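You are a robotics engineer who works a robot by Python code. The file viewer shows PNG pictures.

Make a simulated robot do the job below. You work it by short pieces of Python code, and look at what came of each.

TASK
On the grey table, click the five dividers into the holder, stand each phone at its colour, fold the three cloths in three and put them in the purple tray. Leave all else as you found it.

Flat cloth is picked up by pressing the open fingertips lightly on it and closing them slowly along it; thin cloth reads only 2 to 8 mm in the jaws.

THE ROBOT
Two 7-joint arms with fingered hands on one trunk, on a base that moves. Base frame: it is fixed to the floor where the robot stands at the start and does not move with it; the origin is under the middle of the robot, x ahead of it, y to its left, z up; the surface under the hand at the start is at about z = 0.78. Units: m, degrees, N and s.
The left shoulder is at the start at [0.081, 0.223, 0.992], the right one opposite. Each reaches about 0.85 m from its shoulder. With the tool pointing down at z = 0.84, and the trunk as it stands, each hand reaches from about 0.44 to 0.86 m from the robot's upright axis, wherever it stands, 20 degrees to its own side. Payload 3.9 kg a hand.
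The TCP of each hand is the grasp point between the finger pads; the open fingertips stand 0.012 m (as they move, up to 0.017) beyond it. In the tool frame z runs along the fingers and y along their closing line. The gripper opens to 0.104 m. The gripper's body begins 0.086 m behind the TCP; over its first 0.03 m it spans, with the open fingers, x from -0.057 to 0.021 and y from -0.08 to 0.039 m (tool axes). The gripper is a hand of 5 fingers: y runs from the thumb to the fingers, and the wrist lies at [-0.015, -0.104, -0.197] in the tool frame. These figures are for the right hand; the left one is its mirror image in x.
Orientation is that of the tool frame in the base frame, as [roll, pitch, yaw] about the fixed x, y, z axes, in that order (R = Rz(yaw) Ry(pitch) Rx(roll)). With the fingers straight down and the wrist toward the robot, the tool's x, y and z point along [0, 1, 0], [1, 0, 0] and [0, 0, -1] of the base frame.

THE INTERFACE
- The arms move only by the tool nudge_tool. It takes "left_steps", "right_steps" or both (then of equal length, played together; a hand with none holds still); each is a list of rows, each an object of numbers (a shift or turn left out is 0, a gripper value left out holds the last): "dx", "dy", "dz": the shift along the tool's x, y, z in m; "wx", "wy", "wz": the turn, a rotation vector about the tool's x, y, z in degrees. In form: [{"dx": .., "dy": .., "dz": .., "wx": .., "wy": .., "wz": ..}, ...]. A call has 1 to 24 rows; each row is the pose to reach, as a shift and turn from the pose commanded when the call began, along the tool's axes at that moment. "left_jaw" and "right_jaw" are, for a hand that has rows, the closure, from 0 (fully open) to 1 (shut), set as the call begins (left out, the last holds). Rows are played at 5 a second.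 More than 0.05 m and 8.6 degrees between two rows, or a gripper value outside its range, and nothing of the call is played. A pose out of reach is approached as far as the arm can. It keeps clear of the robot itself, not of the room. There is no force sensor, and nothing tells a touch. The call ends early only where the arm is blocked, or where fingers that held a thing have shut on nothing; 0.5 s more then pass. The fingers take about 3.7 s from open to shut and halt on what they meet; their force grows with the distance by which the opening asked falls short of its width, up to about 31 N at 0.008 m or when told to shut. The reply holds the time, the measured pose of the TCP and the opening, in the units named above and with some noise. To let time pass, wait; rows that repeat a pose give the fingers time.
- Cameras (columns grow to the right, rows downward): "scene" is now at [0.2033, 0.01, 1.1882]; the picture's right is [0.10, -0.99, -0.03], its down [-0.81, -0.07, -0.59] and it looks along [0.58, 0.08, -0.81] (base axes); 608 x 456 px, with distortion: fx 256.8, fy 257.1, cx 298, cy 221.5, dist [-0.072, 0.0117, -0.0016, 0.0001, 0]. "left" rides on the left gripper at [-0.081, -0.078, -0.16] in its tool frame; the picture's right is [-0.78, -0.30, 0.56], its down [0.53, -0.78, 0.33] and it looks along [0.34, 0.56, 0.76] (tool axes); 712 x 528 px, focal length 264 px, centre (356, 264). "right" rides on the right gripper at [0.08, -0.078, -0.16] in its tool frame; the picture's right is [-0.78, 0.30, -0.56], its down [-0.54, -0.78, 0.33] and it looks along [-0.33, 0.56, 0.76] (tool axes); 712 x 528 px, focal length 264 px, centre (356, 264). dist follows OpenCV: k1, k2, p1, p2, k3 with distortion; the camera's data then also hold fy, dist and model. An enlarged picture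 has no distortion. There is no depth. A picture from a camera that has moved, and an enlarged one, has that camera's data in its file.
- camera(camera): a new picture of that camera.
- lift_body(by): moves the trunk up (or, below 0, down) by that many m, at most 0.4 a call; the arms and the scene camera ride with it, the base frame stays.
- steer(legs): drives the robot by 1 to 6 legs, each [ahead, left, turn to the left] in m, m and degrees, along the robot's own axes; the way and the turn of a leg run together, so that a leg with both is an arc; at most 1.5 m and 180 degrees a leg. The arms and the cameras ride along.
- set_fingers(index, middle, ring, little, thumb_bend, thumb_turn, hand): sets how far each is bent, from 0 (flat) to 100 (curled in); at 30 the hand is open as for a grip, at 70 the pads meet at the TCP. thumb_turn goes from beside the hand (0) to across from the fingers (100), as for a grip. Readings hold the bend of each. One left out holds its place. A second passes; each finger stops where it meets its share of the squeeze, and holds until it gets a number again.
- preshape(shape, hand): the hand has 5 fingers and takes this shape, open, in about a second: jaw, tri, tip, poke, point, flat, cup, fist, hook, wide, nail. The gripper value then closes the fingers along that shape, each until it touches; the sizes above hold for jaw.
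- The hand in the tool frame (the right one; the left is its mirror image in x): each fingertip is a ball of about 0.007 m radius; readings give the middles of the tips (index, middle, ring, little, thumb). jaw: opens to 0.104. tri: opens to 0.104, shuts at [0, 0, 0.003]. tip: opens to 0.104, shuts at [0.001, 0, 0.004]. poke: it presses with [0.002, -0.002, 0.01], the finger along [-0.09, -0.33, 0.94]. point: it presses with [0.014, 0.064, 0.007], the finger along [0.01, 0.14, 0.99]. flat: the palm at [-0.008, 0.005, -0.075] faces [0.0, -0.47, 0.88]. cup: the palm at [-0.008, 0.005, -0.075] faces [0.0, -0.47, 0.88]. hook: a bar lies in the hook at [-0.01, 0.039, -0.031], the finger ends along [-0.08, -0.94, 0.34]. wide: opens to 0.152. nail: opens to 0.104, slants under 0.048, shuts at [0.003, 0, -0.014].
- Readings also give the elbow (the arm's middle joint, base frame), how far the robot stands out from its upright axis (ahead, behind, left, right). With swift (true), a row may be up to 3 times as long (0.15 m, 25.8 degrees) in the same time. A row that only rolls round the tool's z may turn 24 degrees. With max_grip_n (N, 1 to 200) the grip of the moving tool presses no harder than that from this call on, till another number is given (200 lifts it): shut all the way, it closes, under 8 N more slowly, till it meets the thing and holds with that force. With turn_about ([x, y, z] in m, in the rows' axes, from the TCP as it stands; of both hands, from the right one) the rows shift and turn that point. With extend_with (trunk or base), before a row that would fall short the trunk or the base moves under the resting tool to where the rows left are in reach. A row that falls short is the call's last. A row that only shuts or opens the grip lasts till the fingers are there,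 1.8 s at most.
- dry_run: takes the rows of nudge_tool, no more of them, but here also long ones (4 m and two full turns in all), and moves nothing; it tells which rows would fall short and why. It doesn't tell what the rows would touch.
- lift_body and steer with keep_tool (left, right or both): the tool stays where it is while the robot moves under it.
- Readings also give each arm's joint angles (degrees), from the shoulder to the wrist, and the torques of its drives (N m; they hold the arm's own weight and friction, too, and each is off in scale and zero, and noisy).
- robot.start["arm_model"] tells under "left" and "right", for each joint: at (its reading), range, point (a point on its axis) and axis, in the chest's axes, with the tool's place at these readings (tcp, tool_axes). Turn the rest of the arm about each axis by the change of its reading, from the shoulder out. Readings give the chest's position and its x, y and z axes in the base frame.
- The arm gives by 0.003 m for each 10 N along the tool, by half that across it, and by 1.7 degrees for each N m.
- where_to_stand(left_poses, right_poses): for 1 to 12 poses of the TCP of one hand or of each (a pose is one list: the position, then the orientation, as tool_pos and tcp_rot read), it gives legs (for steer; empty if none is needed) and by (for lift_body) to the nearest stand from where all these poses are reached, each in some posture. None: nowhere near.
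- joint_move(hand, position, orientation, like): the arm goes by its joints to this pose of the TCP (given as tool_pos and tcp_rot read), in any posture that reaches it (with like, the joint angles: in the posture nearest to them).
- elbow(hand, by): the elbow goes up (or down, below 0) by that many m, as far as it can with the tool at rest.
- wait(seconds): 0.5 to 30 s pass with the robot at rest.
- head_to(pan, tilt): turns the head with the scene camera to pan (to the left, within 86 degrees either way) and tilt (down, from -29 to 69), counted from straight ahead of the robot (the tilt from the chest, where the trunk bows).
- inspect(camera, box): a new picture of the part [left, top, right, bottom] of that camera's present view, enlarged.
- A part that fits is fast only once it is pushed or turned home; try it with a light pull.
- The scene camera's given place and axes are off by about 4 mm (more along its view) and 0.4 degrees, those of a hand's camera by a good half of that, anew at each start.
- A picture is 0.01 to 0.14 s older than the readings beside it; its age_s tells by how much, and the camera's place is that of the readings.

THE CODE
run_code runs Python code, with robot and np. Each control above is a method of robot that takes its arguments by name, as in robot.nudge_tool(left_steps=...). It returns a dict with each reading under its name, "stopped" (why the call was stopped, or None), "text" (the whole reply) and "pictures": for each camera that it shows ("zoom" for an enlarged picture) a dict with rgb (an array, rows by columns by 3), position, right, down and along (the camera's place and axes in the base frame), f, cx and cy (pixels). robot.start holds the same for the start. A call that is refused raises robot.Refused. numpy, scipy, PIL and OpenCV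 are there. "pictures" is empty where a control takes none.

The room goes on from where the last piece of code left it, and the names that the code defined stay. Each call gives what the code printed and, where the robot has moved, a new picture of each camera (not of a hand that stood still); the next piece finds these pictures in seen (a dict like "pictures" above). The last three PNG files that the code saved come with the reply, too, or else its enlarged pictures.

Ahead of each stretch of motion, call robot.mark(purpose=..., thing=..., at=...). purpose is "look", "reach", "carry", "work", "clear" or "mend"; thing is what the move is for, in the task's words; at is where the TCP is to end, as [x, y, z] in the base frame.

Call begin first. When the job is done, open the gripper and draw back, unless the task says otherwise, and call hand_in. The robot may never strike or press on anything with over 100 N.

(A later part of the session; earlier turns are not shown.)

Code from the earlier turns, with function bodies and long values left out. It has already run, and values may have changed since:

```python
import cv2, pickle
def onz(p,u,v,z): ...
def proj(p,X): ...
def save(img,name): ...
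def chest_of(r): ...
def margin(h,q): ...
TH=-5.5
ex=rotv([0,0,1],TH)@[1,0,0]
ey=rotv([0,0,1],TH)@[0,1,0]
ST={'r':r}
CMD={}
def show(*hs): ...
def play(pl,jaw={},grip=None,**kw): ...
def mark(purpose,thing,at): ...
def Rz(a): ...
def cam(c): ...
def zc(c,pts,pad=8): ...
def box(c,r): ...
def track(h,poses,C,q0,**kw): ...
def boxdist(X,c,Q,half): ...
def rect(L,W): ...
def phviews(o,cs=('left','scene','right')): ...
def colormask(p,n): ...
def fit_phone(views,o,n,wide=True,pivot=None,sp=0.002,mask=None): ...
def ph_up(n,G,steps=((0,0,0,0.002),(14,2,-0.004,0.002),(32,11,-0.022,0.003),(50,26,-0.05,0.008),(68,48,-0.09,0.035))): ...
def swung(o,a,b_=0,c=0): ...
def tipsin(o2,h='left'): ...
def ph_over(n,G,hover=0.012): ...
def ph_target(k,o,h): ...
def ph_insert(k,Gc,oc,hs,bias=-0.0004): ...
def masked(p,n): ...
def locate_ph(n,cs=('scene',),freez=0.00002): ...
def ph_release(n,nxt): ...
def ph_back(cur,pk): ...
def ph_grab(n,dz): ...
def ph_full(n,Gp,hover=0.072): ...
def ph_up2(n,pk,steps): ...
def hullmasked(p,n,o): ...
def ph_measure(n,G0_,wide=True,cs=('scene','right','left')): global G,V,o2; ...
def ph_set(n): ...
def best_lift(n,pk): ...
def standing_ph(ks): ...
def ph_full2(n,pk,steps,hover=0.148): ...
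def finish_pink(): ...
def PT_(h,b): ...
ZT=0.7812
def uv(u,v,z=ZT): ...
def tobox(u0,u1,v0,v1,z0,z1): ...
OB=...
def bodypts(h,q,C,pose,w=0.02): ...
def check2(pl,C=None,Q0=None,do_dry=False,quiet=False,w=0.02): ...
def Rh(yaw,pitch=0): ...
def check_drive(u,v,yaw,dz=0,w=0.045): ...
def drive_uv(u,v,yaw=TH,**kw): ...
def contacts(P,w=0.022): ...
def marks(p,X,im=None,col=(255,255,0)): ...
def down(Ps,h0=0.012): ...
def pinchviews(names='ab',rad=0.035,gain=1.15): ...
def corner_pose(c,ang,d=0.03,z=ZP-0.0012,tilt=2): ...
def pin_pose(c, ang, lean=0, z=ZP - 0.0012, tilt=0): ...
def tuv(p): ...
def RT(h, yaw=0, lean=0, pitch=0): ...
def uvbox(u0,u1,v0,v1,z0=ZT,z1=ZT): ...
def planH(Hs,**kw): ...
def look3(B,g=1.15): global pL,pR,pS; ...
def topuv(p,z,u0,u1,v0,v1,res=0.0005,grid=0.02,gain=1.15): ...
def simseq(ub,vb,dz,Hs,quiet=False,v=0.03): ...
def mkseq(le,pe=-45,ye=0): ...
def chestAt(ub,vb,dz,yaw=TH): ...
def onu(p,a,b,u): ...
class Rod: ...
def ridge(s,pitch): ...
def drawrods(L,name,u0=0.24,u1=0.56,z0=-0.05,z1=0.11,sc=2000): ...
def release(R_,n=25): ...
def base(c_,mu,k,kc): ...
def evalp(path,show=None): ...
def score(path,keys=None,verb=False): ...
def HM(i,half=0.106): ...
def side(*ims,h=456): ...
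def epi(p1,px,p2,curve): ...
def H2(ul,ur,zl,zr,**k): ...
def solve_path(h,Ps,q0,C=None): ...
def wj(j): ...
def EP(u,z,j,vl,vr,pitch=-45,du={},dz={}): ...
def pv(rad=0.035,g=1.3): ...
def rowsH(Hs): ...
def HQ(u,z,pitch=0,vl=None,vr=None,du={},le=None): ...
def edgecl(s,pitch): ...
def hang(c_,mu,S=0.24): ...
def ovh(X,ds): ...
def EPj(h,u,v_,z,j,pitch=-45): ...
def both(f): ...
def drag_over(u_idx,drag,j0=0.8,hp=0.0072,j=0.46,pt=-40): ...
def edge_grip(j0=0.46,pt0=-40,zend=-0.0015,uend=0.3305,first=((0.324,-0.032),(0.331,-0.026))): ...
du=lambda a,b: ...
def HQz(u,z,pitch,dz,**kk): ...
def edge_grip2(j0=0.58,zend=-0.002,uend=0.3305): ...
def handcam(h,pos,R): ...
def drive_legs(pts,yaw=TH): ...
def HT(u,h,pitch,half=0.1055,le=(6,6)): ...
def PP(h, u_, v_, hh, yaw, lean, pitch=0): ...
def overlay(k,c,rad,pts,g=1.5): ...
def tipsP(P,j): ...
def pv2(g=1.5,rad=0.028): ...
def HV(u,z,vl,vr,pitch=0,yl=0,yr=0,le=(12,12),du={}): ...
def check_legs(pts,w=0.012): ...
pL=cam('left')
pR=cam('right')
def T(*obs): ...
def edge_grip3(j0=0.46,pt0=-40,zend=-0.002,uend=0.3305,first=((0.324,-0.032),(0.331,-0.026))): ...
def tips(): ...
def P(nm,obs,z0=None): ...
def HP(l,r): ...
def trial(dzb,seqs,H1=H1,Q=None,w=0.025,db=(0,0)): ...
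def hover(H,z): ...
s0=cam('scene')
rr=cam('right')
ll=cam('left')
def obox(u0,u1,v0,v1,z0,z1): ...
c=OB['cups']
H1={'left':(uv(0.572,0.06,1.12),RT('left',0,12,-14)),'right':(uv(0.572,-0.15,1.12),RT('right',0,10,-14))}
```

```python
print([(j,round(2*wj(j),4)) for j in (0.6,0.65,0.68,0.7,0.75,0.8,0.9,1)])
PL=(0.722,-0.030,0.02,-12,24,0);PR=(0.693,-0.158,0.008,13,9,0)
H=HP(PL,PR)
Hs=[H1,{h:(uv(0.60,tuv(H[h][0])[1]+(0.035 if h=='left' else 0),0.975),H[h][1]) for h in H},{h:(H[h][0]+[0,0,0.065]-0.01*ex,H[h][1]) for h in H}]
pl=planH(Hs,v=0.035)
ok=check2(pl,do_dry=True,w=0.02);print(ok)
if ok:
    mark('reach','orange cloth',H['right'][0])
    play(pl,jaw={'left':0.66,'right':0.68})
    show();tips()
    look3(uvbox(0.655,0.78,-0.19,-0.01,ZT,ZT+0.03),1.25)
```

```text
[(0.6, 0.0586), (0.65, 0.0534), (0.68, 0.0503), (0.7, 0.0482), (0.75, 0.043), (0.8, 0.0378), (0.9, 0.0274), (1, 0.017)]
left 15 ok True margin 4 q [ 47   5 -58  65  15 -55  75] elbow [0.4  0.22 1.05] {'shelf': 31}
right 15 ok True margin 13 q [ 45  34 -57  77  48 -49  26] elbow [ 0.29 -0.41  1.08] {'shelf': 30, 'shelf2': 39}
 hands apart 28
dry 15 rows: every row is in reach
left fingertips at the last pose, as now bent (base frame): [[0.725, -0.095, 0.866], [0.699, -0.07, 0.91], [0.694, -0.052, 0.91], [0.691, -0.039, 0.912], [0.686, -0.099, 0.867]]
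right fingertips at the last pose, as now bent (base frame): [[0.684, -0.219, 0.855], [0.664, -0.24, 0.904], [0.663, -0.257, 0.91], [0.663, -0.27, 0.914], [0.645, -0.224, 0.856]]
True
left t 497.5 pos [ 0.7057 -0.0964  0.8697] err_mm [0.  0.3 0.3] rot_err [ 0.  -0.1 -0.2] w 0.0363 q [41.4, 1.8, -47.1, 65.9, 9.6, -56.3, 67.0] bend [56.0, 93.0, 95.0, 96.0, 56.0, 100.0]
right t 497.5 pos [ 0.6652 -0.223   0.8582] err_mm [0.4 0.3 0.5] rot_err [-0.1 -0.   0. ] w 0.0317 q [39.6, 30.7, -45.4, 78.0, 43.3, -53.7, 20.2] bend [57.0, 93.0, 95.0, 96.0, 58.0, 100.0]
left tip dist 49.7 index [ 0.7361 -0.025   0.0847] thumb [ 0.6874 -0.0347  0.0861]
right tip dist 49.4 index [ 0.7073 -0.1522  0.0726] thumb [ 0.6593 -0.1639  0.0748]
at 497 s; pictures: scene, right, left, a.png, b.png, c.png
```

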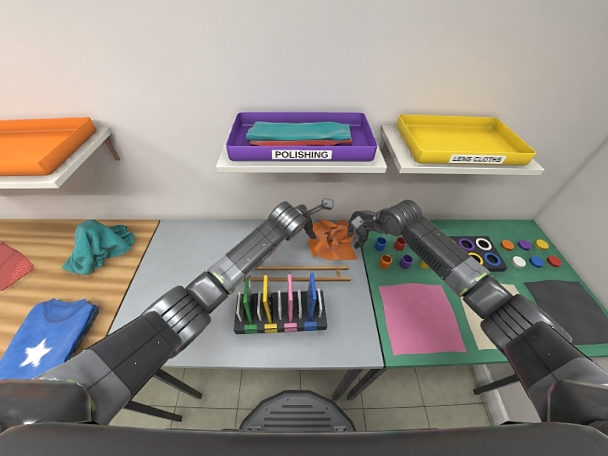

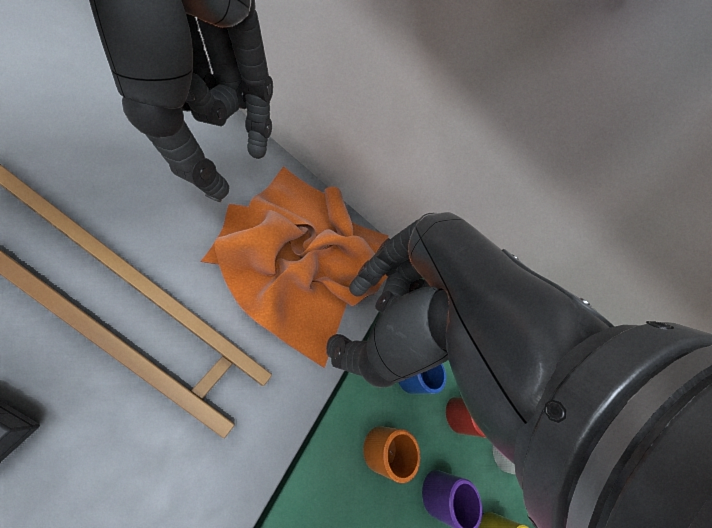

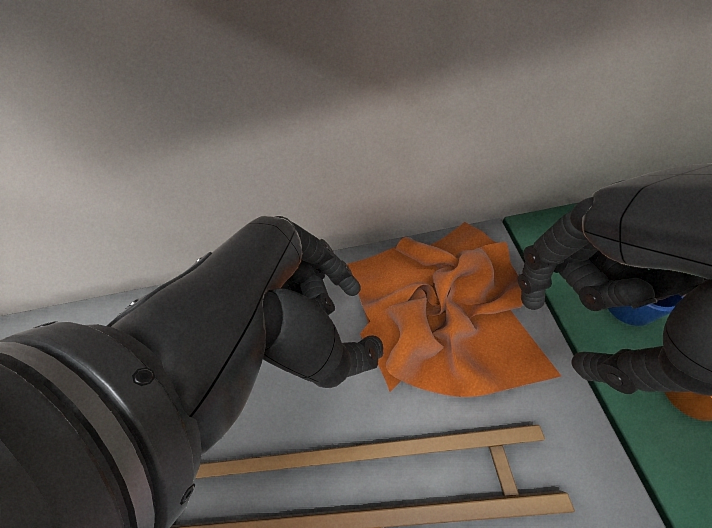

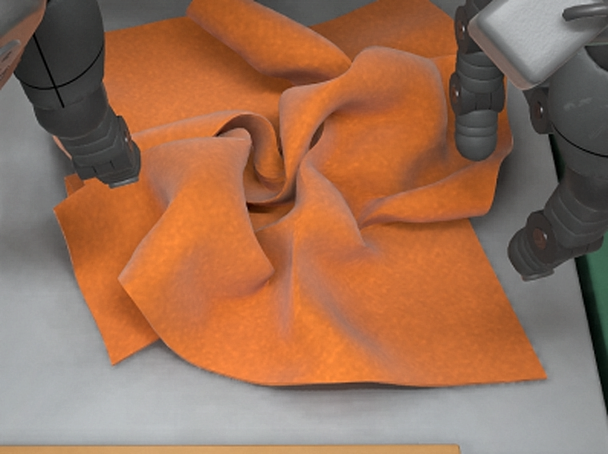

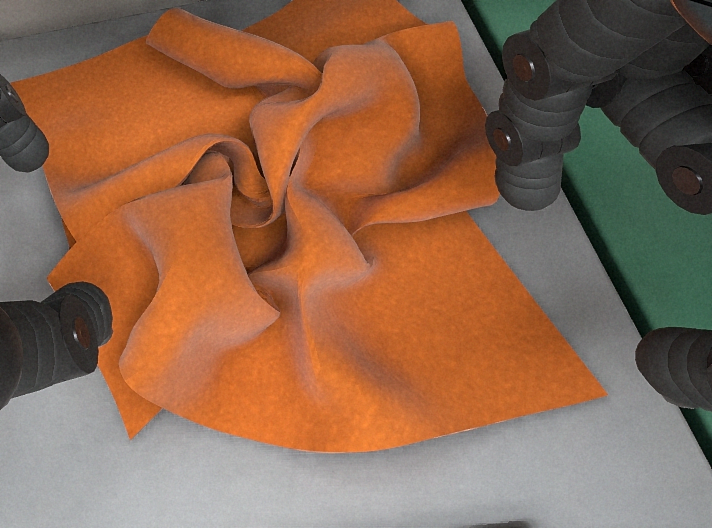

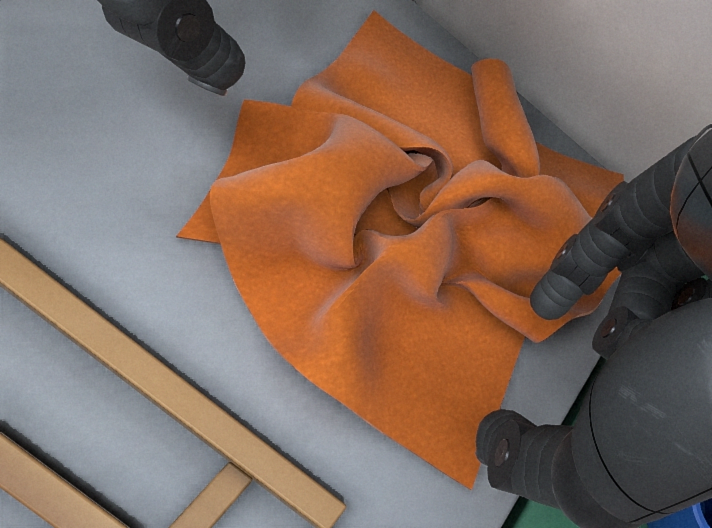

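```python
Bn=uvbox(0.66,0.79,-0.09,-0.005,ZT,ZT+0.035)
qS,qL,qR=[zc(k,Bn,2) for k in('scene','left','right')]
save(side(*[np.clip(q['rgb']*1.25,0,255) for q in(qL,qR)]),'b.png')
def sweep(ps,u0,u1,v0,v1,hs,res=0.0004,win=7):
    us=np.arange(u1,u0,-res);vs=np.arange(v1,v0,-res);U,Vv=np.meshgrid(us,vs,indexing='ij')
    sc=[]
    G=[cv2.cvtColor(np.asarray(p['rgb']).astype(np.uint8),cv2.COLOR_RGB2GRAY).astype(np.float32) for p in ps]
    for h_ in hs:
        X=U.reshape(-1,1)*ex+Vv.reshape(-1,1)*ey+np.array([0,0,ZT+h_])
        I=[]
        for p,g in zip(ps,G):
            a=np.asarray(proj(p,X)).reshape(U.shape+(2,)).astype(np.float32)
            im=cv2.remap(g,a[...,0],a[...,1],cv2.INTER_LINEAR)
            im=cv2.GaussianBlur(im,(0,0),1.0)-cv2.GaussianBlur(im,(0,0),4.0)
            im=im/np.sqrt(cv2.GaussianBlur(im*im,(0,0),3)+0.3)
            I.append(im)
        s=0
        for i in range(len(I)):
            for j in range(i):
                gb=lambda a:cv2.GaussianBlur(a,(0,0),win)
                s=s+gb(I[i]*I[j])/np.sqrt(gb(I[i]**2)*gb(I[j]**2)+1e-6)
        sc.append(s)
    sc=np.array(sc);return us,vs,np.array(hs)[sc.argmax(0)],sc.max(0)
us,vs,Hh,S=sweep([qL,qR],0.66,0.79,-0.09,-0.005,np.arange(0,0.046,0.0005))
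col=cv2.applyColorMap((Hh/0.046*255).astype(np.uint8),cv2.COLORMAP_JET)[...,::-1]*(S[...,None]>0.35)
save(cv2.resize(col.astype(np.uint8),None,fx=2,fy=2),'a.png')
print('     ',np.round(vs[12::12],3))
for i in range(0,len(us),12): print(round(us[i],3),[ (int(round(Hh[i,j]*1e3)) if S[i,j]>0.35 else -1) for j in range(12,len(vs),12)])
```

```text
      [-0.01  -0.015 -0.019 -0.024 -0.029 -0.034 -0.039 -0.043 -0.048 -0.053 -0.058 -0.063 -0.067 -0.072 -0.077 -0.082 -0.087]
0.79 [-1, -1, -1, 4, 4, 5, 4, 4, 2, 2, 2, 2, 2, 2, 2, 31, 28]
0.785 [-1, -1, -1, 5, 5, 5, 4, 3, 2, 2, 2, 2, 2, 2, 2, 32, 30]
0.78 [-1, -1, -1, 12, 6, 5, 4, 4, 2, 2, 2, 2, 2, 2, 44, 42, 32]
0.776 [-1, 17, 14, 14, 5, 4, 4, 4, 3, 2, -1, -1, -1, -1, -1, 45, 41]
0.771 [-1, -1, -1, 5, 4, 4, 4, -1, -1, -1, -1, -1, -1, -1, -1, -1, 43]
0.766 [-1, -1, -1, 6, 4, -1, -1, 18, 18, -1, -1, -1, -1, -1, -1, -1, 44]
0.761 [-1, 6, 7, -1, 46, -1, -1, -1, -1, -1, 24, 24, 24, 24, 25, 26, 27]
0.756 [-1, 10, 9, -1, 20, 20, 20, 20, 22, 23, 24, 24, 24, 25, 26, 28, 28]
0.752 [-1, 17, 12, 12, 17, 19, 20, 22, 22, 24, 24, 24, 26, 26, 26, 26, 28]
0.747 [-1, -1, 14, 14, -1, 21, 22, 24, -1, -1, -1, -1, -1, -1, -1, 28, 30]
0.742 [-1, -1, 32, -1, -1, 22, 23, -1, -1, 36, 38, 40, -1, -1, -1, -1, 30]
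0.737 [-1, -1, -1, -1, 20, 22, 22, 22, 23, 36, 38, 40, 40, 38, 40, 29, 29]
0.732 [-1, -1, -1, -1, 20, 20, 20, 20, 26, 26, -1, 42, 43, 43, 42, 29, 29]
0.728 [-1, 14, 14, -1, 20, 18, 15, 15, -1, 28, -1, 44, 44, 44, 44, 30, 30]
0.723 [0, -1, -1, -1, 20, 16, 14, -1, -1, -1, -1, 45, 46, 45, -1, 32, -1]
0.718 [-1, -1, -1, -1, -1, -1, -1, -1, -1, 36, 38, -1, 46, 46, -1, 34, -1]
0.713 [-1, -1, -1, -1, -1, -1, 5, -1, -1, 39, 39, -1, 46, 46, 43, 33, -1]
0.708 [-1, -1, -1, -1, -1, -1, 9, -1, -1, 41, 42, 46, 46, 42, 42, 32, 30]
0.704 [-1, -1, -1, 24, 24, 12, 11, -1, -1, 41, 42, 44, 44, 42, 41, 32, 27]
0.699 [-1, -1, -1, -1, 3, -1, 12, 30, 36, 40, 41, 41, 40, 38, -1, 26, 26]
0.694 [-1, -1, -1, -1, -1, -1, 28, 29, -1, 38, 40, 35, 24, 24, 11, 12, 14]
0.689 [-1, -1, -1, -1, -1, -1, 26, -1, 34, 36, -1, -1, 22, 5, 4, 4, 4]
0.684 [-1, -1, -1, -1, 1, 2, 2, 30, 30, 30, -1, -1, 5, 4, 4, 3, 4]
0.68 [-1, -1, 0, -1, 0, 2, 2, 27, 26, 15, -1, -1, 5, 4, 3, 4, 4]
0.675 [-1, -1, 0, 0, 0, 2, 2, 3, 3, 5, 8, 6, 5, 4, 3, 4, 4]
0.67 [-1, 3, -1, -1, 0, 2, 2, 3, 3, 2, 6, 6, 4, 4, 3, 4, 4]
0.665 [-1, -1, -1, -1, -1, 2, 3, 4, 1, 0, 2, 4, 4, 3, 4, 4, 4]
0.66 [-1, -1, -1, -1, 4, 4, 4, 22, 22, 24, 24, 10, 4, 4, 5, 5, 5]
at 497 s; pictures: b.png, a.png
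```

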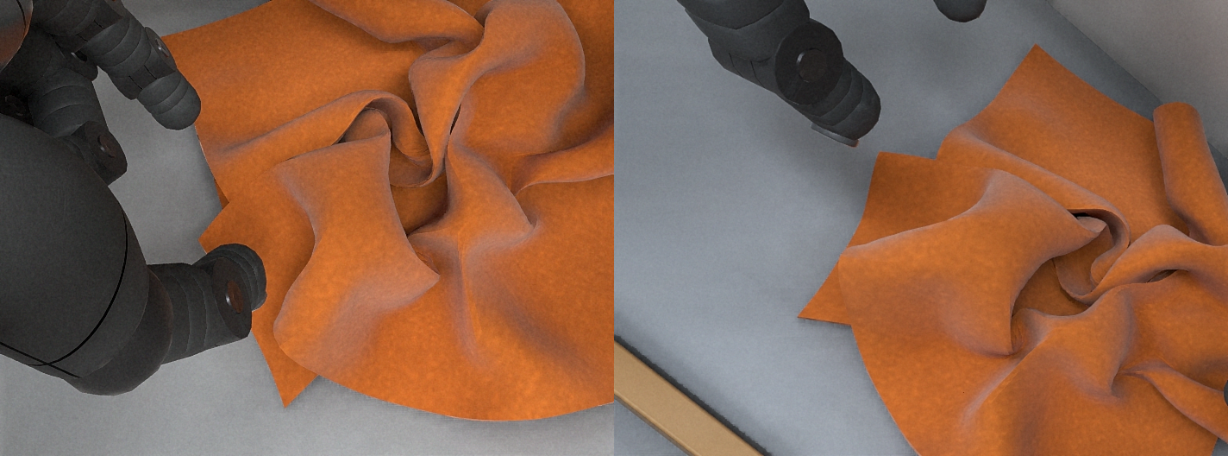

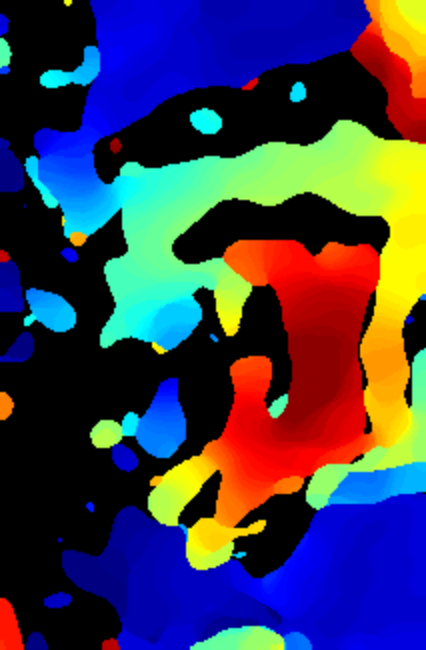

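```python
P('nearR',[(pL,606,396),(pR,471,489)])
P('nearL',[(pL,131,439),(pR,177,237)])
P('Lp1',[(pL,48,279),(pR,245,100)])
P('Rp2',[(pL,497,203),(pR,536,342)])
P('Np1',[(pL,120,370),(pR,211,187)])
for px in ((470,212),(540,305),(500,420),(400,445)):
    print(np.round(tuv(onz(pL,*px,ZT+0.002)),4))
for px in ((161,410),(110,390),(97,367)):
    print(np.round(tuv(onz(pL,*px,ZT+0.003)),4))
im=np.clip(pL['rgb']*1.25,0,255).astype(np.uint8).copy();im2=np.clip(pR['rgb']*1.25,0,255).astype(np.uint8).copy()
for X in (uv(0.677,-0.0395,ZT+0.002),uv(0.720,-0.029,ZT+0.022),uv(0.668,-0.1635,ZT+0.002),uv(0.713,-0.153,ZT+0.002)):
    for p,i_ in((pL,im),(pR,im2)):
        a=proj(p,X)[0];cv2.circle(i_,(int(a[0]),int(a[1])),4,(0,0,255),-1)
save(side(im,im2),'a.png')
```

```text
nearR [ 0.6633 -0.1805  0.0031] [0.0002, 0.0002]
nearL [ 0.6693 -0.0368  0.0018] [0.0001, 0.0001]
Lp1 [ 0.7199 -0.0183  0.0224] [0.0003, 0.0003]
Rp2 [ 0.7202 -0.167   0.0218] [0.0007, 0.0007]
Np1 [ 0.6862 -0.0373  0.0204] [0.0011, 0.0011]
[ 0.7259 -0.1668  0.7832]
[ 0.6918 -0.1748  0.7832]
[ 0.6606 -0.149   0.7832]
[ 0.6574 -0.1182  0.7832]
[ 0.6764 -0.0481  0.7842]
[ 0.6848 -0.0323  0.7842]
[ 0.6928 -0.029   0.7842]
at 497 s; pictures: a.png
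```

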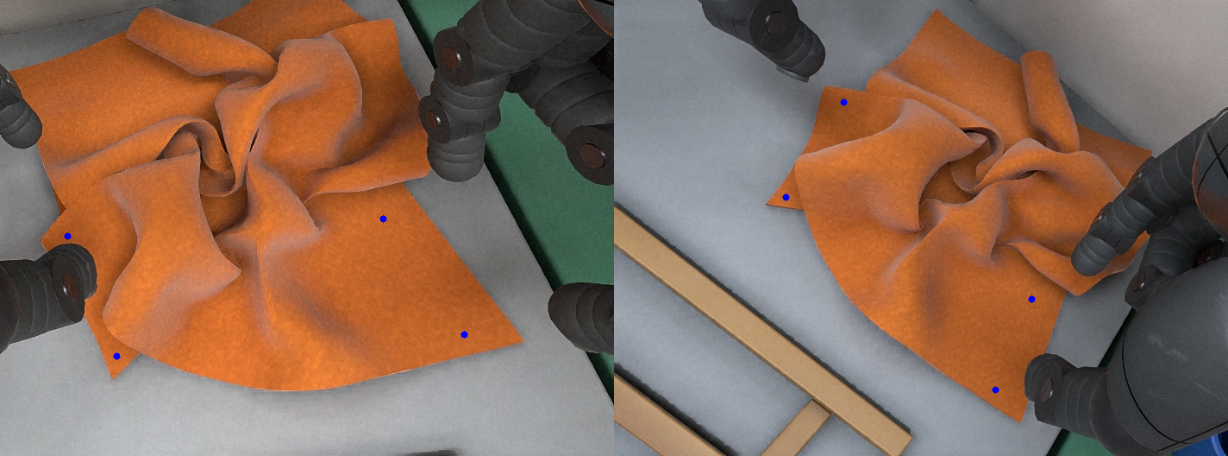

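```python
def HO(dl=(0,0,0),dr=(0,0,0),pl_=-7,pr_=-2.5):
    return {'left':PP('left',0.6985+dl[0],-0.0343+dl[1],0.0102+dl[2],-14,24,pl_),'right':PP('right',0.6905+dr[0],-0.158+dr[1],0.0078+dr[2],13,9,pr_)}
Hs=[HO((-0.003,0.012,0.035),(-0.005,0,0.032)),HO((-0.002,0.005,0.012),(-0.002,0,0.01)),HO((0,0.001,0.003),(0,0,0.003)),HO()]
pl=planH(Hs,v=0.013)
ok=check2(pl,do_dry=True,w=0.016);print(ok)
```

```text
left 8 ok True margin 25 q [ 40   2 -61  57  -4 -43  89] elbow [0.37 0.2  1.03] {'phones': -13, 'holder': 38}
right 8 ok True margin 49 q [ 37  26 -47  66  43 -41  14] elbow [ 0.28 -0.37  1.04] {'cups': 14}
 hands apart 4
dry 8 rows: every row is in reach
left fingertips at the last pose, as now bent (base frame): [[0.716, -0.097, 0.794], [0.679, -0.074, 0.834], [0.673, -0.056, 0.834], [0.67, -0.043, 0.835], [0.668, -0.104, 0.789]]
right fingertips at the last pose, as now bent (base frame): [[0.697, -0.22, 0.79], [0.67, -0.241, 0.838], [0.668, -0.258, 0.844], [0.668, -0.271, 0.848], [0.648, -0.227, 0.789]]
False
at 497 s; pictures: scene
```

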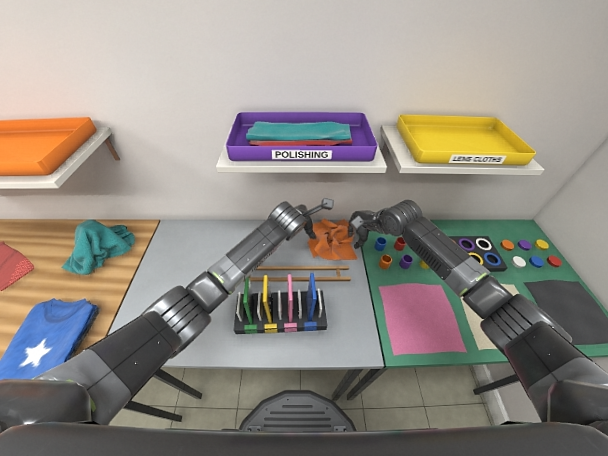

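```python
def clear(H,Q0=None,w=0.016,C=None):
    C=C or chest_of(ST['r']);pl=planH([H],v=0.02);B={};out={}
    for h in pl:
        o=track(h,pl[h],C,(Q0 or {}).get(h,ST['r'][h+'_joint angles']));q=o[-1][0];B[h]=bodypts(h,q,C,H[h],w)
        d={k:(boxdist(B[h][:,:3],*b_)-B[h][:,3]) for k,b_ in OB.items() if k in('phones','cups')}
        out[h]={k:(round(x.min()*1e3),int(x.argmin())) for k,x in d.items() if x.min()<0.05};out[h]['el']=round(o[-1][1][2],3);out[h]['m']=round(margin(h,q))
    D=np.linalg.norm(B['left'][:,None,:3]-B['right'][None,:,:3],axis=2)-B['left'][:,None,3]-B['right'][None,:,3]
    return out,round(D.min()*1e3),np.unravel_index(D.argmin(),D.shape)
for yl,ll_,pl_ in ((-14,24,-7),(-14,24,0),(-14,18,-7),(-14,14,-5),(-8,20,-4),(-14,20,-3)):
    for yr,lr in ((13,9),(13,16),(0,12),(22,14)):
        H={'left':PP('left',0.6985,-0.0343,0.0102,yl,ll_,pl_),'right':PP('right',0.6905,-0.158,0.0078,yr,lr,-2.5)}
        print((yl,ll_,pl_),(yr,lr),*clear(H))
```

```text
(-14, 24, -7) (13, 9) {'left': {'phones': (-13, 5), 'el': np.float64(1.025), 'm': 25}, 'right': {'cups': (14, 13), 'el': np.float64(1.04), 'm': 49}} 4 (np.int64(14), np.int64(14))
(-14, 24, -7) (13, 16) {'left': {'phones': (-13, 5), 'el': np.float64(1.025), 'm': 25}, 'right': {'cups': (10, 13), 'el': np.float64(1.041), 'm': 50}} 25 (np.int64(14), np.int64(14))
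(-14, 24, -7) (0, 12) {'left': {'phones': (-13, 5), 'el': np.float64(1.025), 'm': 25}, 'right': {'cups': (7, 13), 'el': np.float64(1.026), 'm': 48}} -9 (np.int64(14), np.int64(14))
(-14, 24, -7) (22, 14) {'left': {'phones': (-13, 5), 'el': np.float64(1.025), 'm': 25}, 'right': {'cups': (17, 13), 'el': np.float64(1.048), 'm': 49}} 34 (np.int64(14), np.int64(14))
(-14, 24, 0) (13, 9) {'left': {'phones': (12, 5), 'el': np.float64(1.039), 'm': 25}, 'right': {'cups': (14, 13), 'el': np.float64(1.04), 'm': 49}} 16 (np.int64(14), np.int64(14))
(-14, 24, 0) (13, 16) {'left': {'phones': (12, 5), 'el': np.float64(1.039), 'm': 25}, 'right': {'cups': (10, 13), 'el': np.float64(1.041), 'm': 50}} 35 (np.int64(14), np.int64(14))
(-14, 24, 0) (0, 12) {'left': {'phones': (12, 5), 'el': np.float64(1.039), 'm': 25}, 'right': {'cups': (7, 13), 'el': np.float64(1.026), 'm': 48}} 1 (np.int64(14), np.int64(14))
(-14, 24, 0) (22, 14) {'left': {'phones': (12, 5), 'el': np.float64(1.039), 'm': 25}, 'right': {'cups': (17, 13), 'el': np.float64(1.048), 'm': 49}} 44 (np.int64(14), np.int64(14))
(-14, 18, -7) (13, 9) {'left': {'phones': (-6, 5), 'el': np.float64(1.046), 'm': 24}, 'right': {'cups': (14, 13), 'el': np.float64(1.04), 'm': 49}} -14 (np.int64(14), np.int64(14))
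(-14, 18, -7) (13, 16) {'left': {'phones': (-6, 5), 'el': np.float64(1.046), 'm': 24}, 'right': {'cups': (10, 13), 'el': np.float64(1.041), 'm': 50}} 7 (np.int64(14), np.int64(14))
(-14, 18, -7) (0, 12) {'left': {'phones': (-6, 5), 'el': np.float64(1.046), 'm': 24}, 'right': {'cups': (7, 13), 'el': np.float64(1.026), 'm': 48}} -28 (np.int64(14), np.int64(14))
(-14, 18, -7) (22, 14) {'left': {'phones': (-6, 5), 'el': np.float64(1.046), 'm': 24}, 'right': {'cups': (17, 13), 'el': np.float64(1.048), 'm': 49}} 16 (np.int64(14), np.int64(14))
(-14, 14, -5) (13, 9) {'left': {'phones': (6, 5), 'el': np.float64(1.059), 'm': 22}, 'right': {'cups': (14, 13), 'el': np.float64(1.04), 'm': 49}} -20 (np.int64(14), np.int64(14))
(-14, 14, -5) (13, 16) {'left': {'phones': (6, 5), 'el': np.float64(1.059), 'm': 22}, 'right': {'cups': (10, 13), 'el': np.float64(1.041), 'm': 50}} -2 (np.int64(14), np.int64(14))
(-14, 14, -5) (0, 12) {'left': {'phones': (6, 5), 'el': np.float64(1.059), 'm': 22}, 'right': {'cups': (7, 13), 'el': np.float64(1.026), 'm': 48}} -35 (np.int64(14), np.int64(14))
(-14, 14, -5) (22, 14) {'left': {'phones': (6, 5), 'el': np.float64(1.059), 'm': 22}, 'right': {'cups': (17, 13), 'el': np.float64(1.048), 'm': 49}} 7 (np.int64(14), np.int64(14))
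(-8, 20, -4) (13, 9) {'left': {'phones': (8, 5), 'el': np.float64(1.038), 'm': 25}, 'right': {'cups': (14, 13), 'el': np.float64(1.04), 'm': 49}} 5 (np.int64(14), np.int64(14))
(-8, 20, -4) (13, 16) {'left': {'phones': (8, 5), 'el': np.float64(1.038), 'm': 25}, 'right': {'cups': (10, 13), 'el': np.float64(1.041), 'm': 50}} 25 (np.int64(14), np.int64(14))
(-8, 20, -4) (0, 12) {'left': {'phones': (8, 5), 'el': np.float64(1.038), 'm': 25}, 'right': {'cups': (7, 13), 'el': np.float64(1.026), 'm': 48}} -10 (np.int64(14), np.int64(14))
(-8, 20, -4) (22, 14) {'left': {'phones': (8, 5), 'el': np.float64(1.038), 'm': 25}, 'right': {'cups': (17, 13), 'el': np.float64(1.048), 'm': 49}} 34 (np.int64(14), np.int64(14))
(-14, 20, -3) (13, 9) {'left': {'phones': (6, 5), 'el': np.float64(1.049), 'm': 25}, 'right': {'cups': (14, 13), 'el': np.float64(1.04), 'm': 49}} -1 (np.int64(14), np.int64(14))
(-14, 20, -3) (13, 16) {'left': {'phones': (6, 5), 'el': np.float64(1.049), 'm': 25}, 'right': {'cups': (10, 13), 'el': np.float64(1.041), 'm': 50}} 18 (np.int64(14), np.int64(14))
(-14, 20, -3) (0, 12) {'left': {'phones': (6, 5), 'el': np.float64(1.049), 'm': 25}, 'right': {'cups': (7, 13), 'el': np.float64(1.026), 'm': 48}} -16 (np.int64(14), np.int64(14))
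(-14, 20, -3) (22, 14) {'left': {'phones': (6, 5), 'el': np.float64(1.049), 'm': 25}, 'right': {'cups': (17, 13), 'el': np.float64(1.048), 'm': 49}} 27 (np.int64(14), np.int64(14))
at 497 s; pictures: none, as the robot has not moved
```

```python
for yl,ll_,pl_ in ((-14,14,-4),(-14,10,-4),(-14,12,-3),(-14,7,-5),(-10,12,-4)):
    for yr,lr in ((18,20),(18,24),(22,22)):
        H={'left':PP('left',0.6985,-0.0343,0.0095,yl,ll_,pl_),'right':PP('right',0.6905,-0.158,0.0078,yr,lr,-2.5)}
        o,d,i=clear(H);print((yl,ll_,pl_),(yr,lr),o['left'].get('phones'),o['left']['m'],o['right'].get('cups'),o['right']['m'],d,int(i[0]),int(i[1]))
p=zc('right',box(uv(0.71,-0.255,ZT+0.02),0.05),2);p2=zc('scene',box(uv(0.71,-0.255,ZT+0.02),0.05),2)
save(side(p['rgb'],p2['rgb']),'a.png')
```

```text
(-14, 14, -4) (18, 20) (9, 5) 22 (11, 13) 49 19 14 14
(-14, 14, -4) (18, 24) (9, 5) 22 (6, 8) 48 30 14 14
(-14, 14, -4) (22, 22) (9, 5) 22 (10, 8) 47 30 14 14
(-14, 10, -4) (18, 20) (14, 5) 20 (11, 13) 49 8 14 14
(-14, 10, -4) (18, 24) (14, 5) 20 (6, 8) 48 19 14 14
(-14, 10, -4) (22, 22) (14, 5) 20 (10, 8) 47 19 14 14
(-14, 12, -3) (18, 20) (15, 5) 21 (11, 13) 49 15 14 14
(-14, 12, -3) (18, 24) (15, 5) 21 (6, 8) 48 26 14 14
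(-14, 12, -3) (22, 22) (15, 5) 21 (10, 8) 47 26 14 14
(-14, 7, -5) (18, 20) (13, 5) 18 (11, 13) 49 -1 14 14
(-14, 7, -5) (18, 24) (13, 5) 18 (6, 8) 48 10 14 14
(-14, 7, -5) (22, 22) (13, 5) 18 (10, 8) 47 10 14 14
(-10, 12, -4) (18, 20) (13, 5) 23 (11, 13) 49 18 14 14
(-10, 12, -4) (18, 24) (13, 5) 23 (6, 8) 48 30 14 14
(-10, 12, -4) (22, 22) (13, 5) 23 (10, 8) 47 30 14 14
at 497 s; pictures: a.png
```

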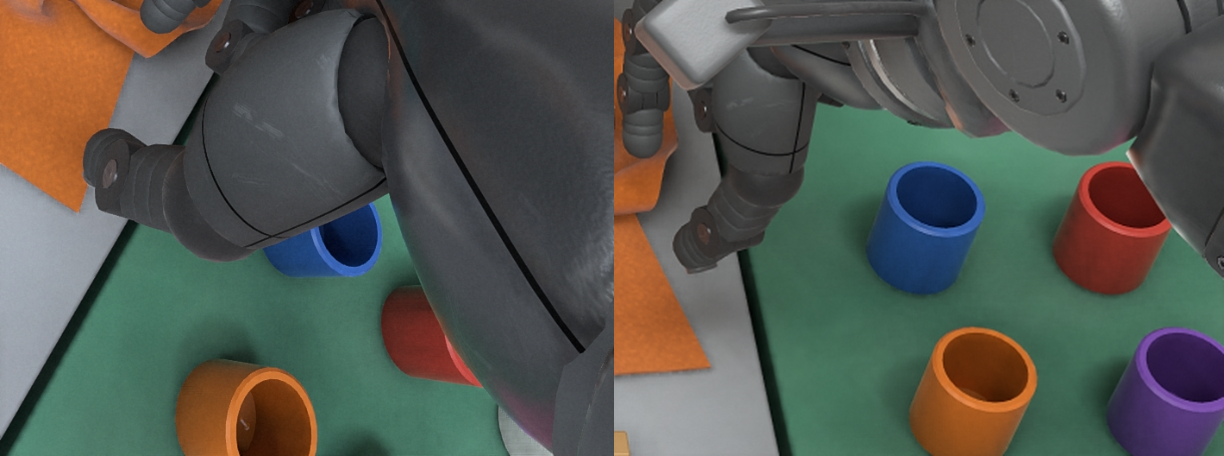

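```python
def HO(dl=(0,0,0),dr=(0,0,0),pl_=-3.5,pr_=-2.5):
    return {'left':PP('left',0.6968+dl[0],-0.0333+dl[1],0.0095+dl[2],-12,13,pl_),'right':PP('right',0.6905+dr[0],-0.158+dr[1],0.0078+dr[2],19,21,pr_)}
Hs=[HO((-0.004,0.009,0.035),(-0.005,0,0.032)),HO((-0.002,0.004,0.014),(-0.002,0,0.01)),HO((0,0.001,0.004),(0,0,0.003)),HO((0,0,0.0007),(0,0,0.0003))]
pl=planH(Hs,v=0.013)
ok=check2(pl,do_dry=True,w=0.016);print(ok)
if ok:
    play(pl,jaw={'left':0.715,'right':0.715})
    show();tips()
    pv2(1.3,0.035)
```

```text
left 8 ok True margin 23 q [ 51   0 -78  52  11 -52  88] elbow [0.4  0.18 1.07] {'phones': 12}
right 8 ok True margin 48 q [ 39  25 -42  54  74 -42 -15] elbow [ 0.29 -0.36  1.05] {'cups': 11}
 hands apart 24
dry 8 rows: every row is in reach
left fingertips at the last pose, as now bent (base frame): [[0.714, -0.097, 0.793], [0.681, -0.081, 0.839], [0.676, -0.063, 0.842], [0.674, -0.051, 0.847], [0.666, -0.102, 0.791]]
right fingertips at the last pose, as now bent (base frame): [[0.696, -0.218, 0.791], [0.674, -0.25, 0.834], [0.674, -0.269, 0.836], [0.676, -0.282, 0.838], [0.648, -0.229, 0.789]]
True
left t 499.4 pos [ 0.69   -0.0986  0.7948] err_mm [-0.1  0.6 -0. ] rot_err [-0.  -0.2 -0.1] w 0.0282 q [42.9, -2.3, -60.3, 52.8, 0.3, -53.1, 77.2] bend [58.0, 93.0, 95.0, 96.0, 59.0, 100.0]
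right t 499.4 pos [ 0.6721 -0.2249  0.794 ] err_mm [-0.2 -0.2  1.4] rot_err [-0.  -0.1  0.1] w 0.0298 q [38.4, 25.4, -41.3, 55.1, 73.0, -42.1, -14.7] bend [58.0, 93.0, 95.0, 96.0, 58.0, 100.0]
left tip dist 45.6 index [ 0.7185 -0.0278  0.0112] thumb [ 0.674  -0.0377  0.0098]
right tip dist 44.4 index [ 0.7109 -0.1519  0.0098] thumb [ 0.6687 -0.1658  0.0089]
at 499 s; pictures: scene, right, left, a.png, b.png
```

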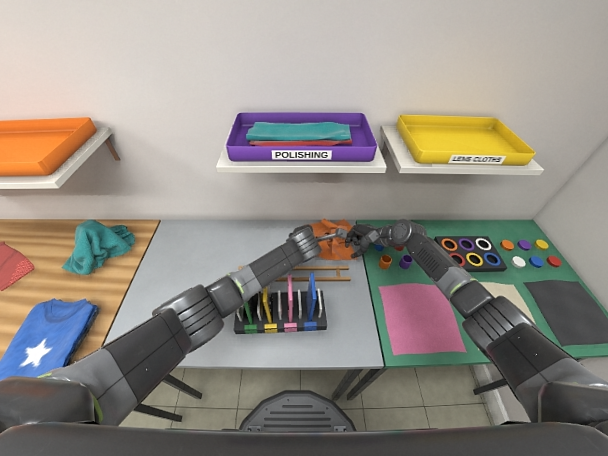

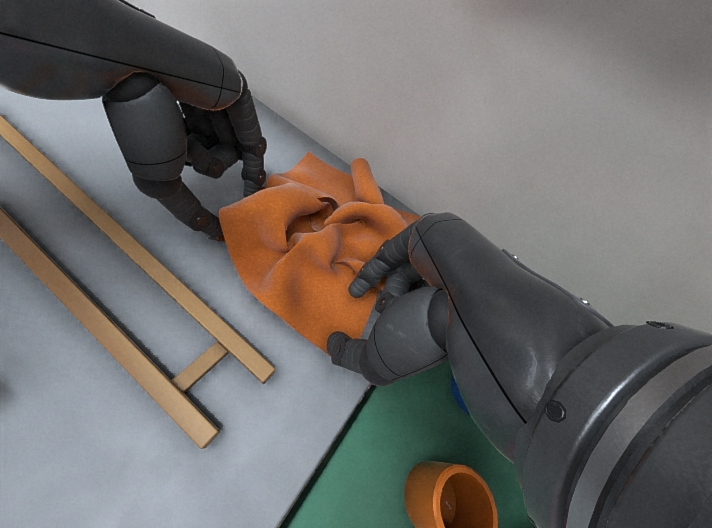

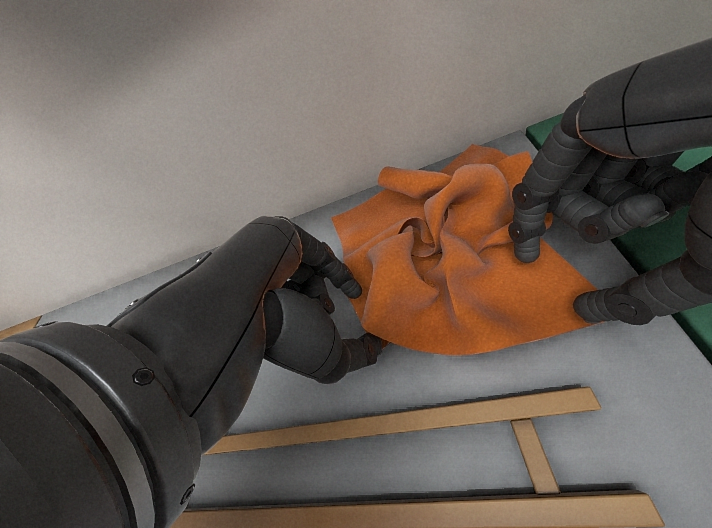

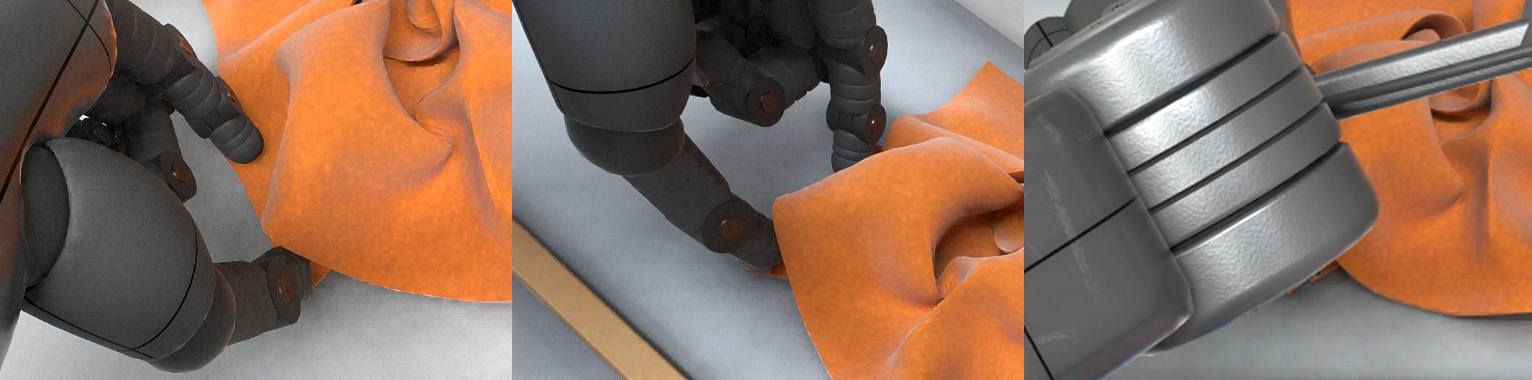

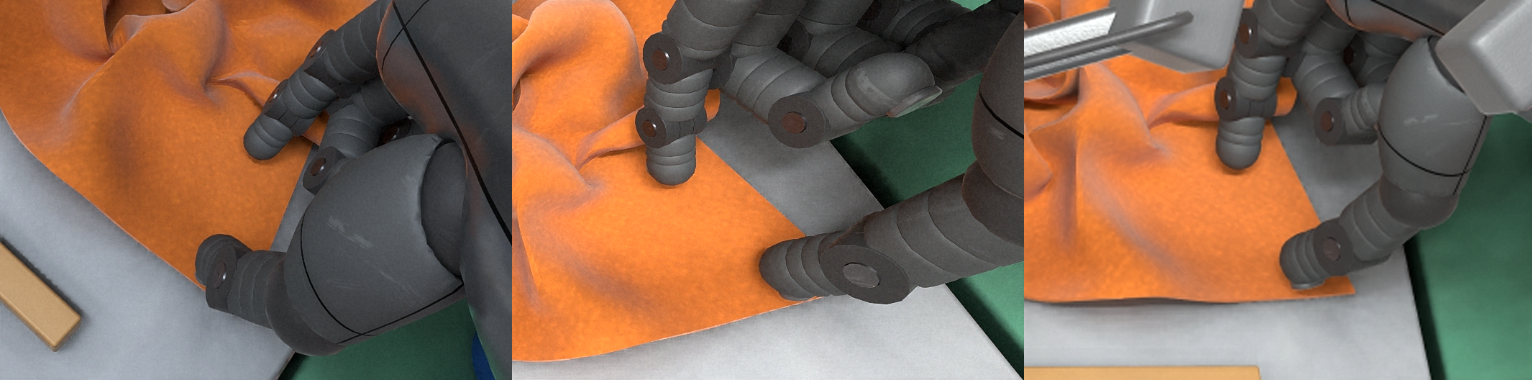

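```python
play(rowsH([HO((0,0,-0.0011),(0,0,-0.0012),pl_=-4,pr_=-1.5)]))
tips()
play(rowsH([HO((0,0,-0.0011-d),(0,0,-0.0012-d),pl_=-4,pr_=-1.5) for d in (0.0002,0.0004,0.0006,0.0008)]),jaw={'left':0.87,'right':0.87},grip=6)
tips();show()
pv2(1.3,0.035)
```

```text
left tip dist 45.6 index [ 0.7183 -0.0279  0.0107] thumb [ 0.6738 -0.0377  0.0093]
right tip dist 43.3 index [ 0.7108 -0.1523  0.0085] thumb [ 0.6695 -0.1652  0.009 ]
left tip dist 17.2 index [ 0.7043 -0.0327  0.01  ] thumb [ 0.6874 -0.0356  0.0096]
right tip dist 17.9 index [ 0.6975 -0.1542  0.009 ] thumb [ 0.6811 -0.1615  0.0091]
left t 501.9 pos [ 0.6903 -0.0984  0.7927] err_mm [0.2 0.8 0.5] rot_err [-0.1 -0.2 -0.1] w 0.0106 q [45.2, -1.1, -66.2, 52.4, 3.0, -52.4, 81.5] bend [70.0, 99.0, 100.0, 100.0, 66.0, 100.0]
right t 501.9 pos [ 0.6724 -0.225   0.7921] err_mm [ 0.  -0.3  1.8] rot_err [-0.2 -0.   0.1] w 0.0086 q [39.2, 24.9, -41.7, 54.0, 72.6, -42.9, -14.2] bend [70.0, 97.0, 99.0, 100.0, 66.0, 100.0]
at 502 s; pictures: scene, right, left, a.png, b.png
```

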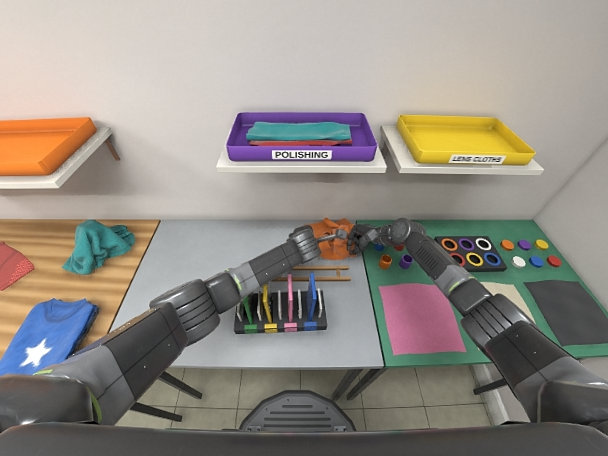

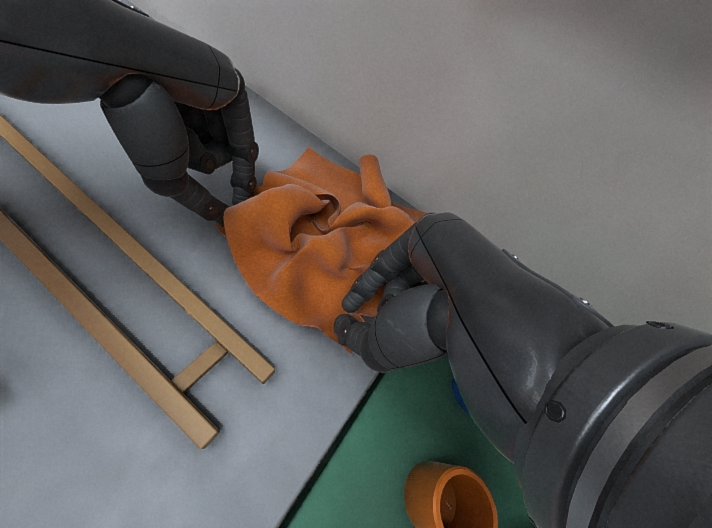

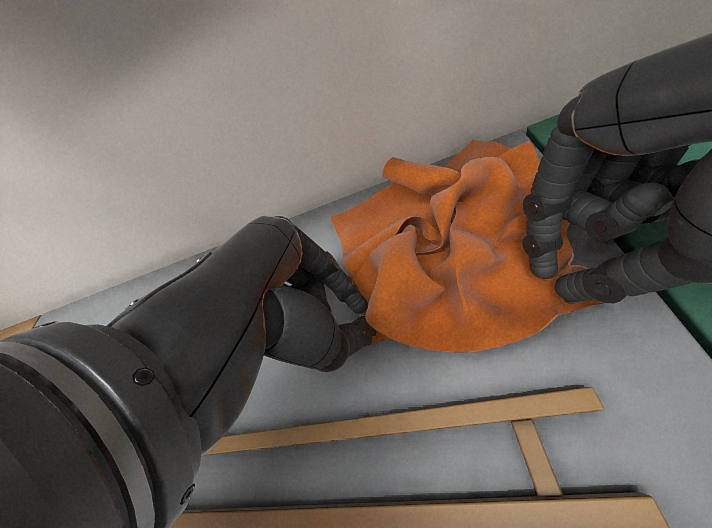

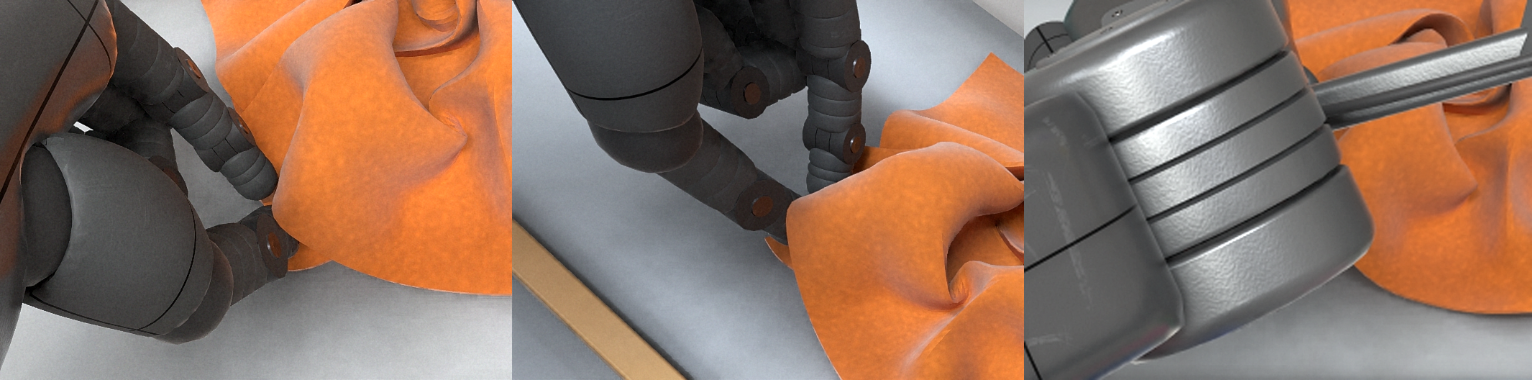

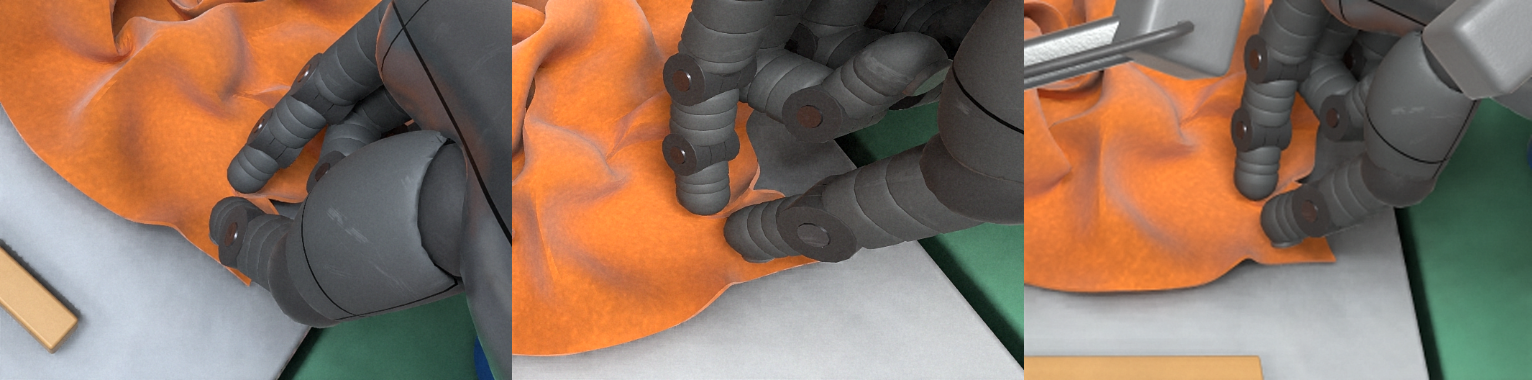

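```python
pv2(1.4,0.018)
```

```text
at 502 s; pictures: a.png, b.png
```

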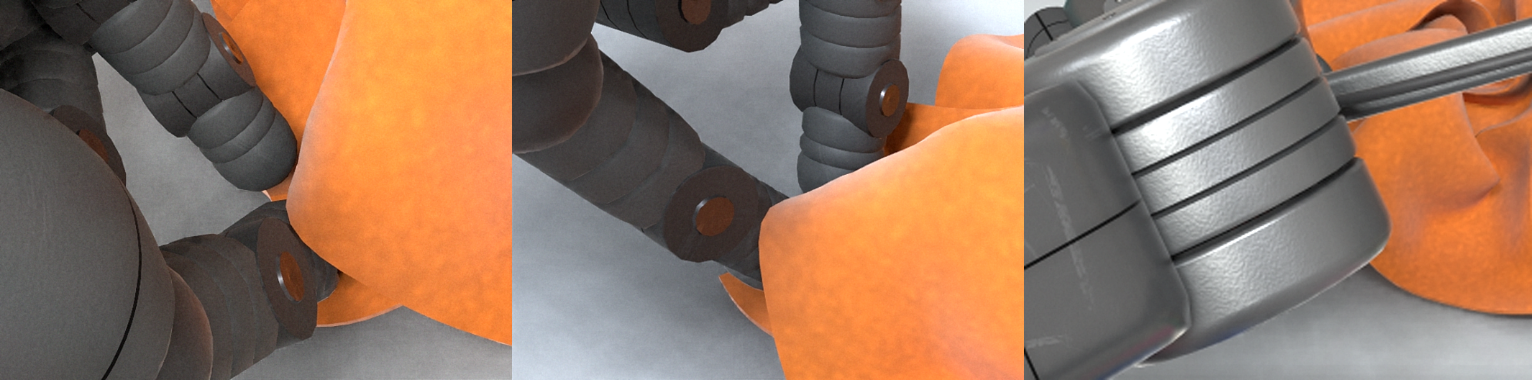

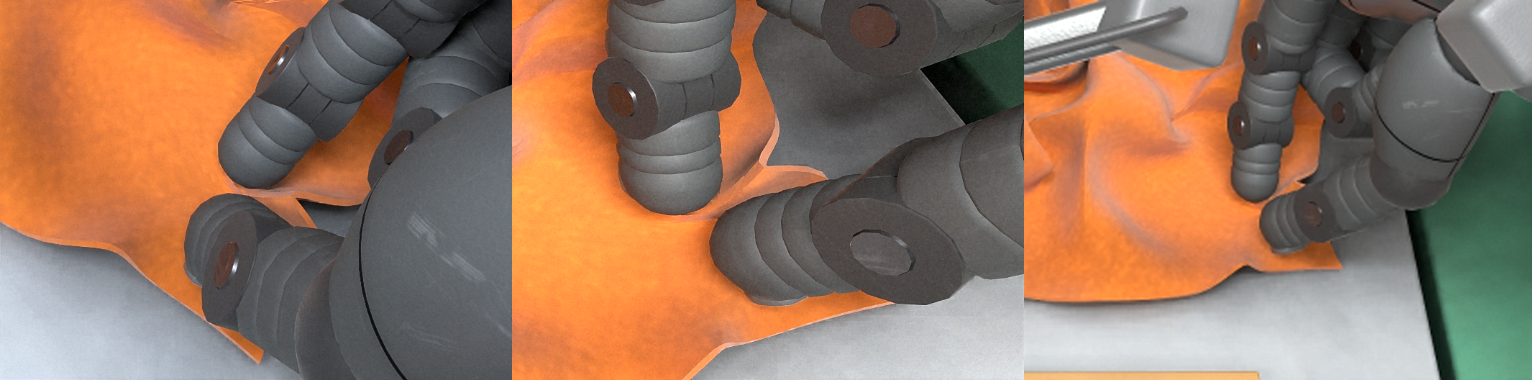

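```python
play(rowsH([HO((0,0,-0.0011-d),(0,0,-0.0012-d),pl_=-4,pr_=-1.5) for d in (0.0010,0.0012)]),jaw={'left':1,'right':1},grip=8)
tips()
mark('carry','orange cloth',uv(0.44,0.27,ZT+0.03))
play(rowsH([HO((0,0.15*d,d),(0,0,d),pl_=-4,pr_=-1.5) for d in (0.003,0.009,0.017,0.025)]))
tips();show()
pv2(1.4,0.03)
```

```text
left tip dist 15.3 index [ 0.7027 -0.0337  0.0093] thumb [ 0.6875 -0.0351  0.0098]
right tip dist 12.5 index [ 0.6943 -0.1552  0.0084] thumb [ 0.6827 -0.16    0.0088]
left tip dist 15.3 index [ 0.7019 -0.0301  0.0361] thumb [ 0.6867 -0.0316  0.0366]
right tip dist 14.3 index [ 0.6948 -0.1539  0.0356] thumb [ 0.6821 -0.1606  0.0353]
left t 504.4 pos [ 0.6896 -0.0949  0.8194] err_mm [-0.8  0.5  0.3] rot_err [-0.1 -0.1 -0.2] w 0.0066 q [45.6, 1.3, -64.9, 59.5, 4.6, -57.6, 79.7] bend [71.0, 100.0, 100.0, 100.0, 67.0, 100.0]
right t 504.4 pos [ 0.6722 -0.2243  0.8183] err_mm [-0.2  0.4  1. ] rot_err [-0.2 -0.   0.1] w 0.0053 q [40.0, 27.9, -43.5, 60.2, 71.1, -44.6, -7.9] bend [70.0, 98.0, 100.0, 100.0, 68.0, 100.0]
at 504 s; pictures: scene, right, left, a.png, b.png
```

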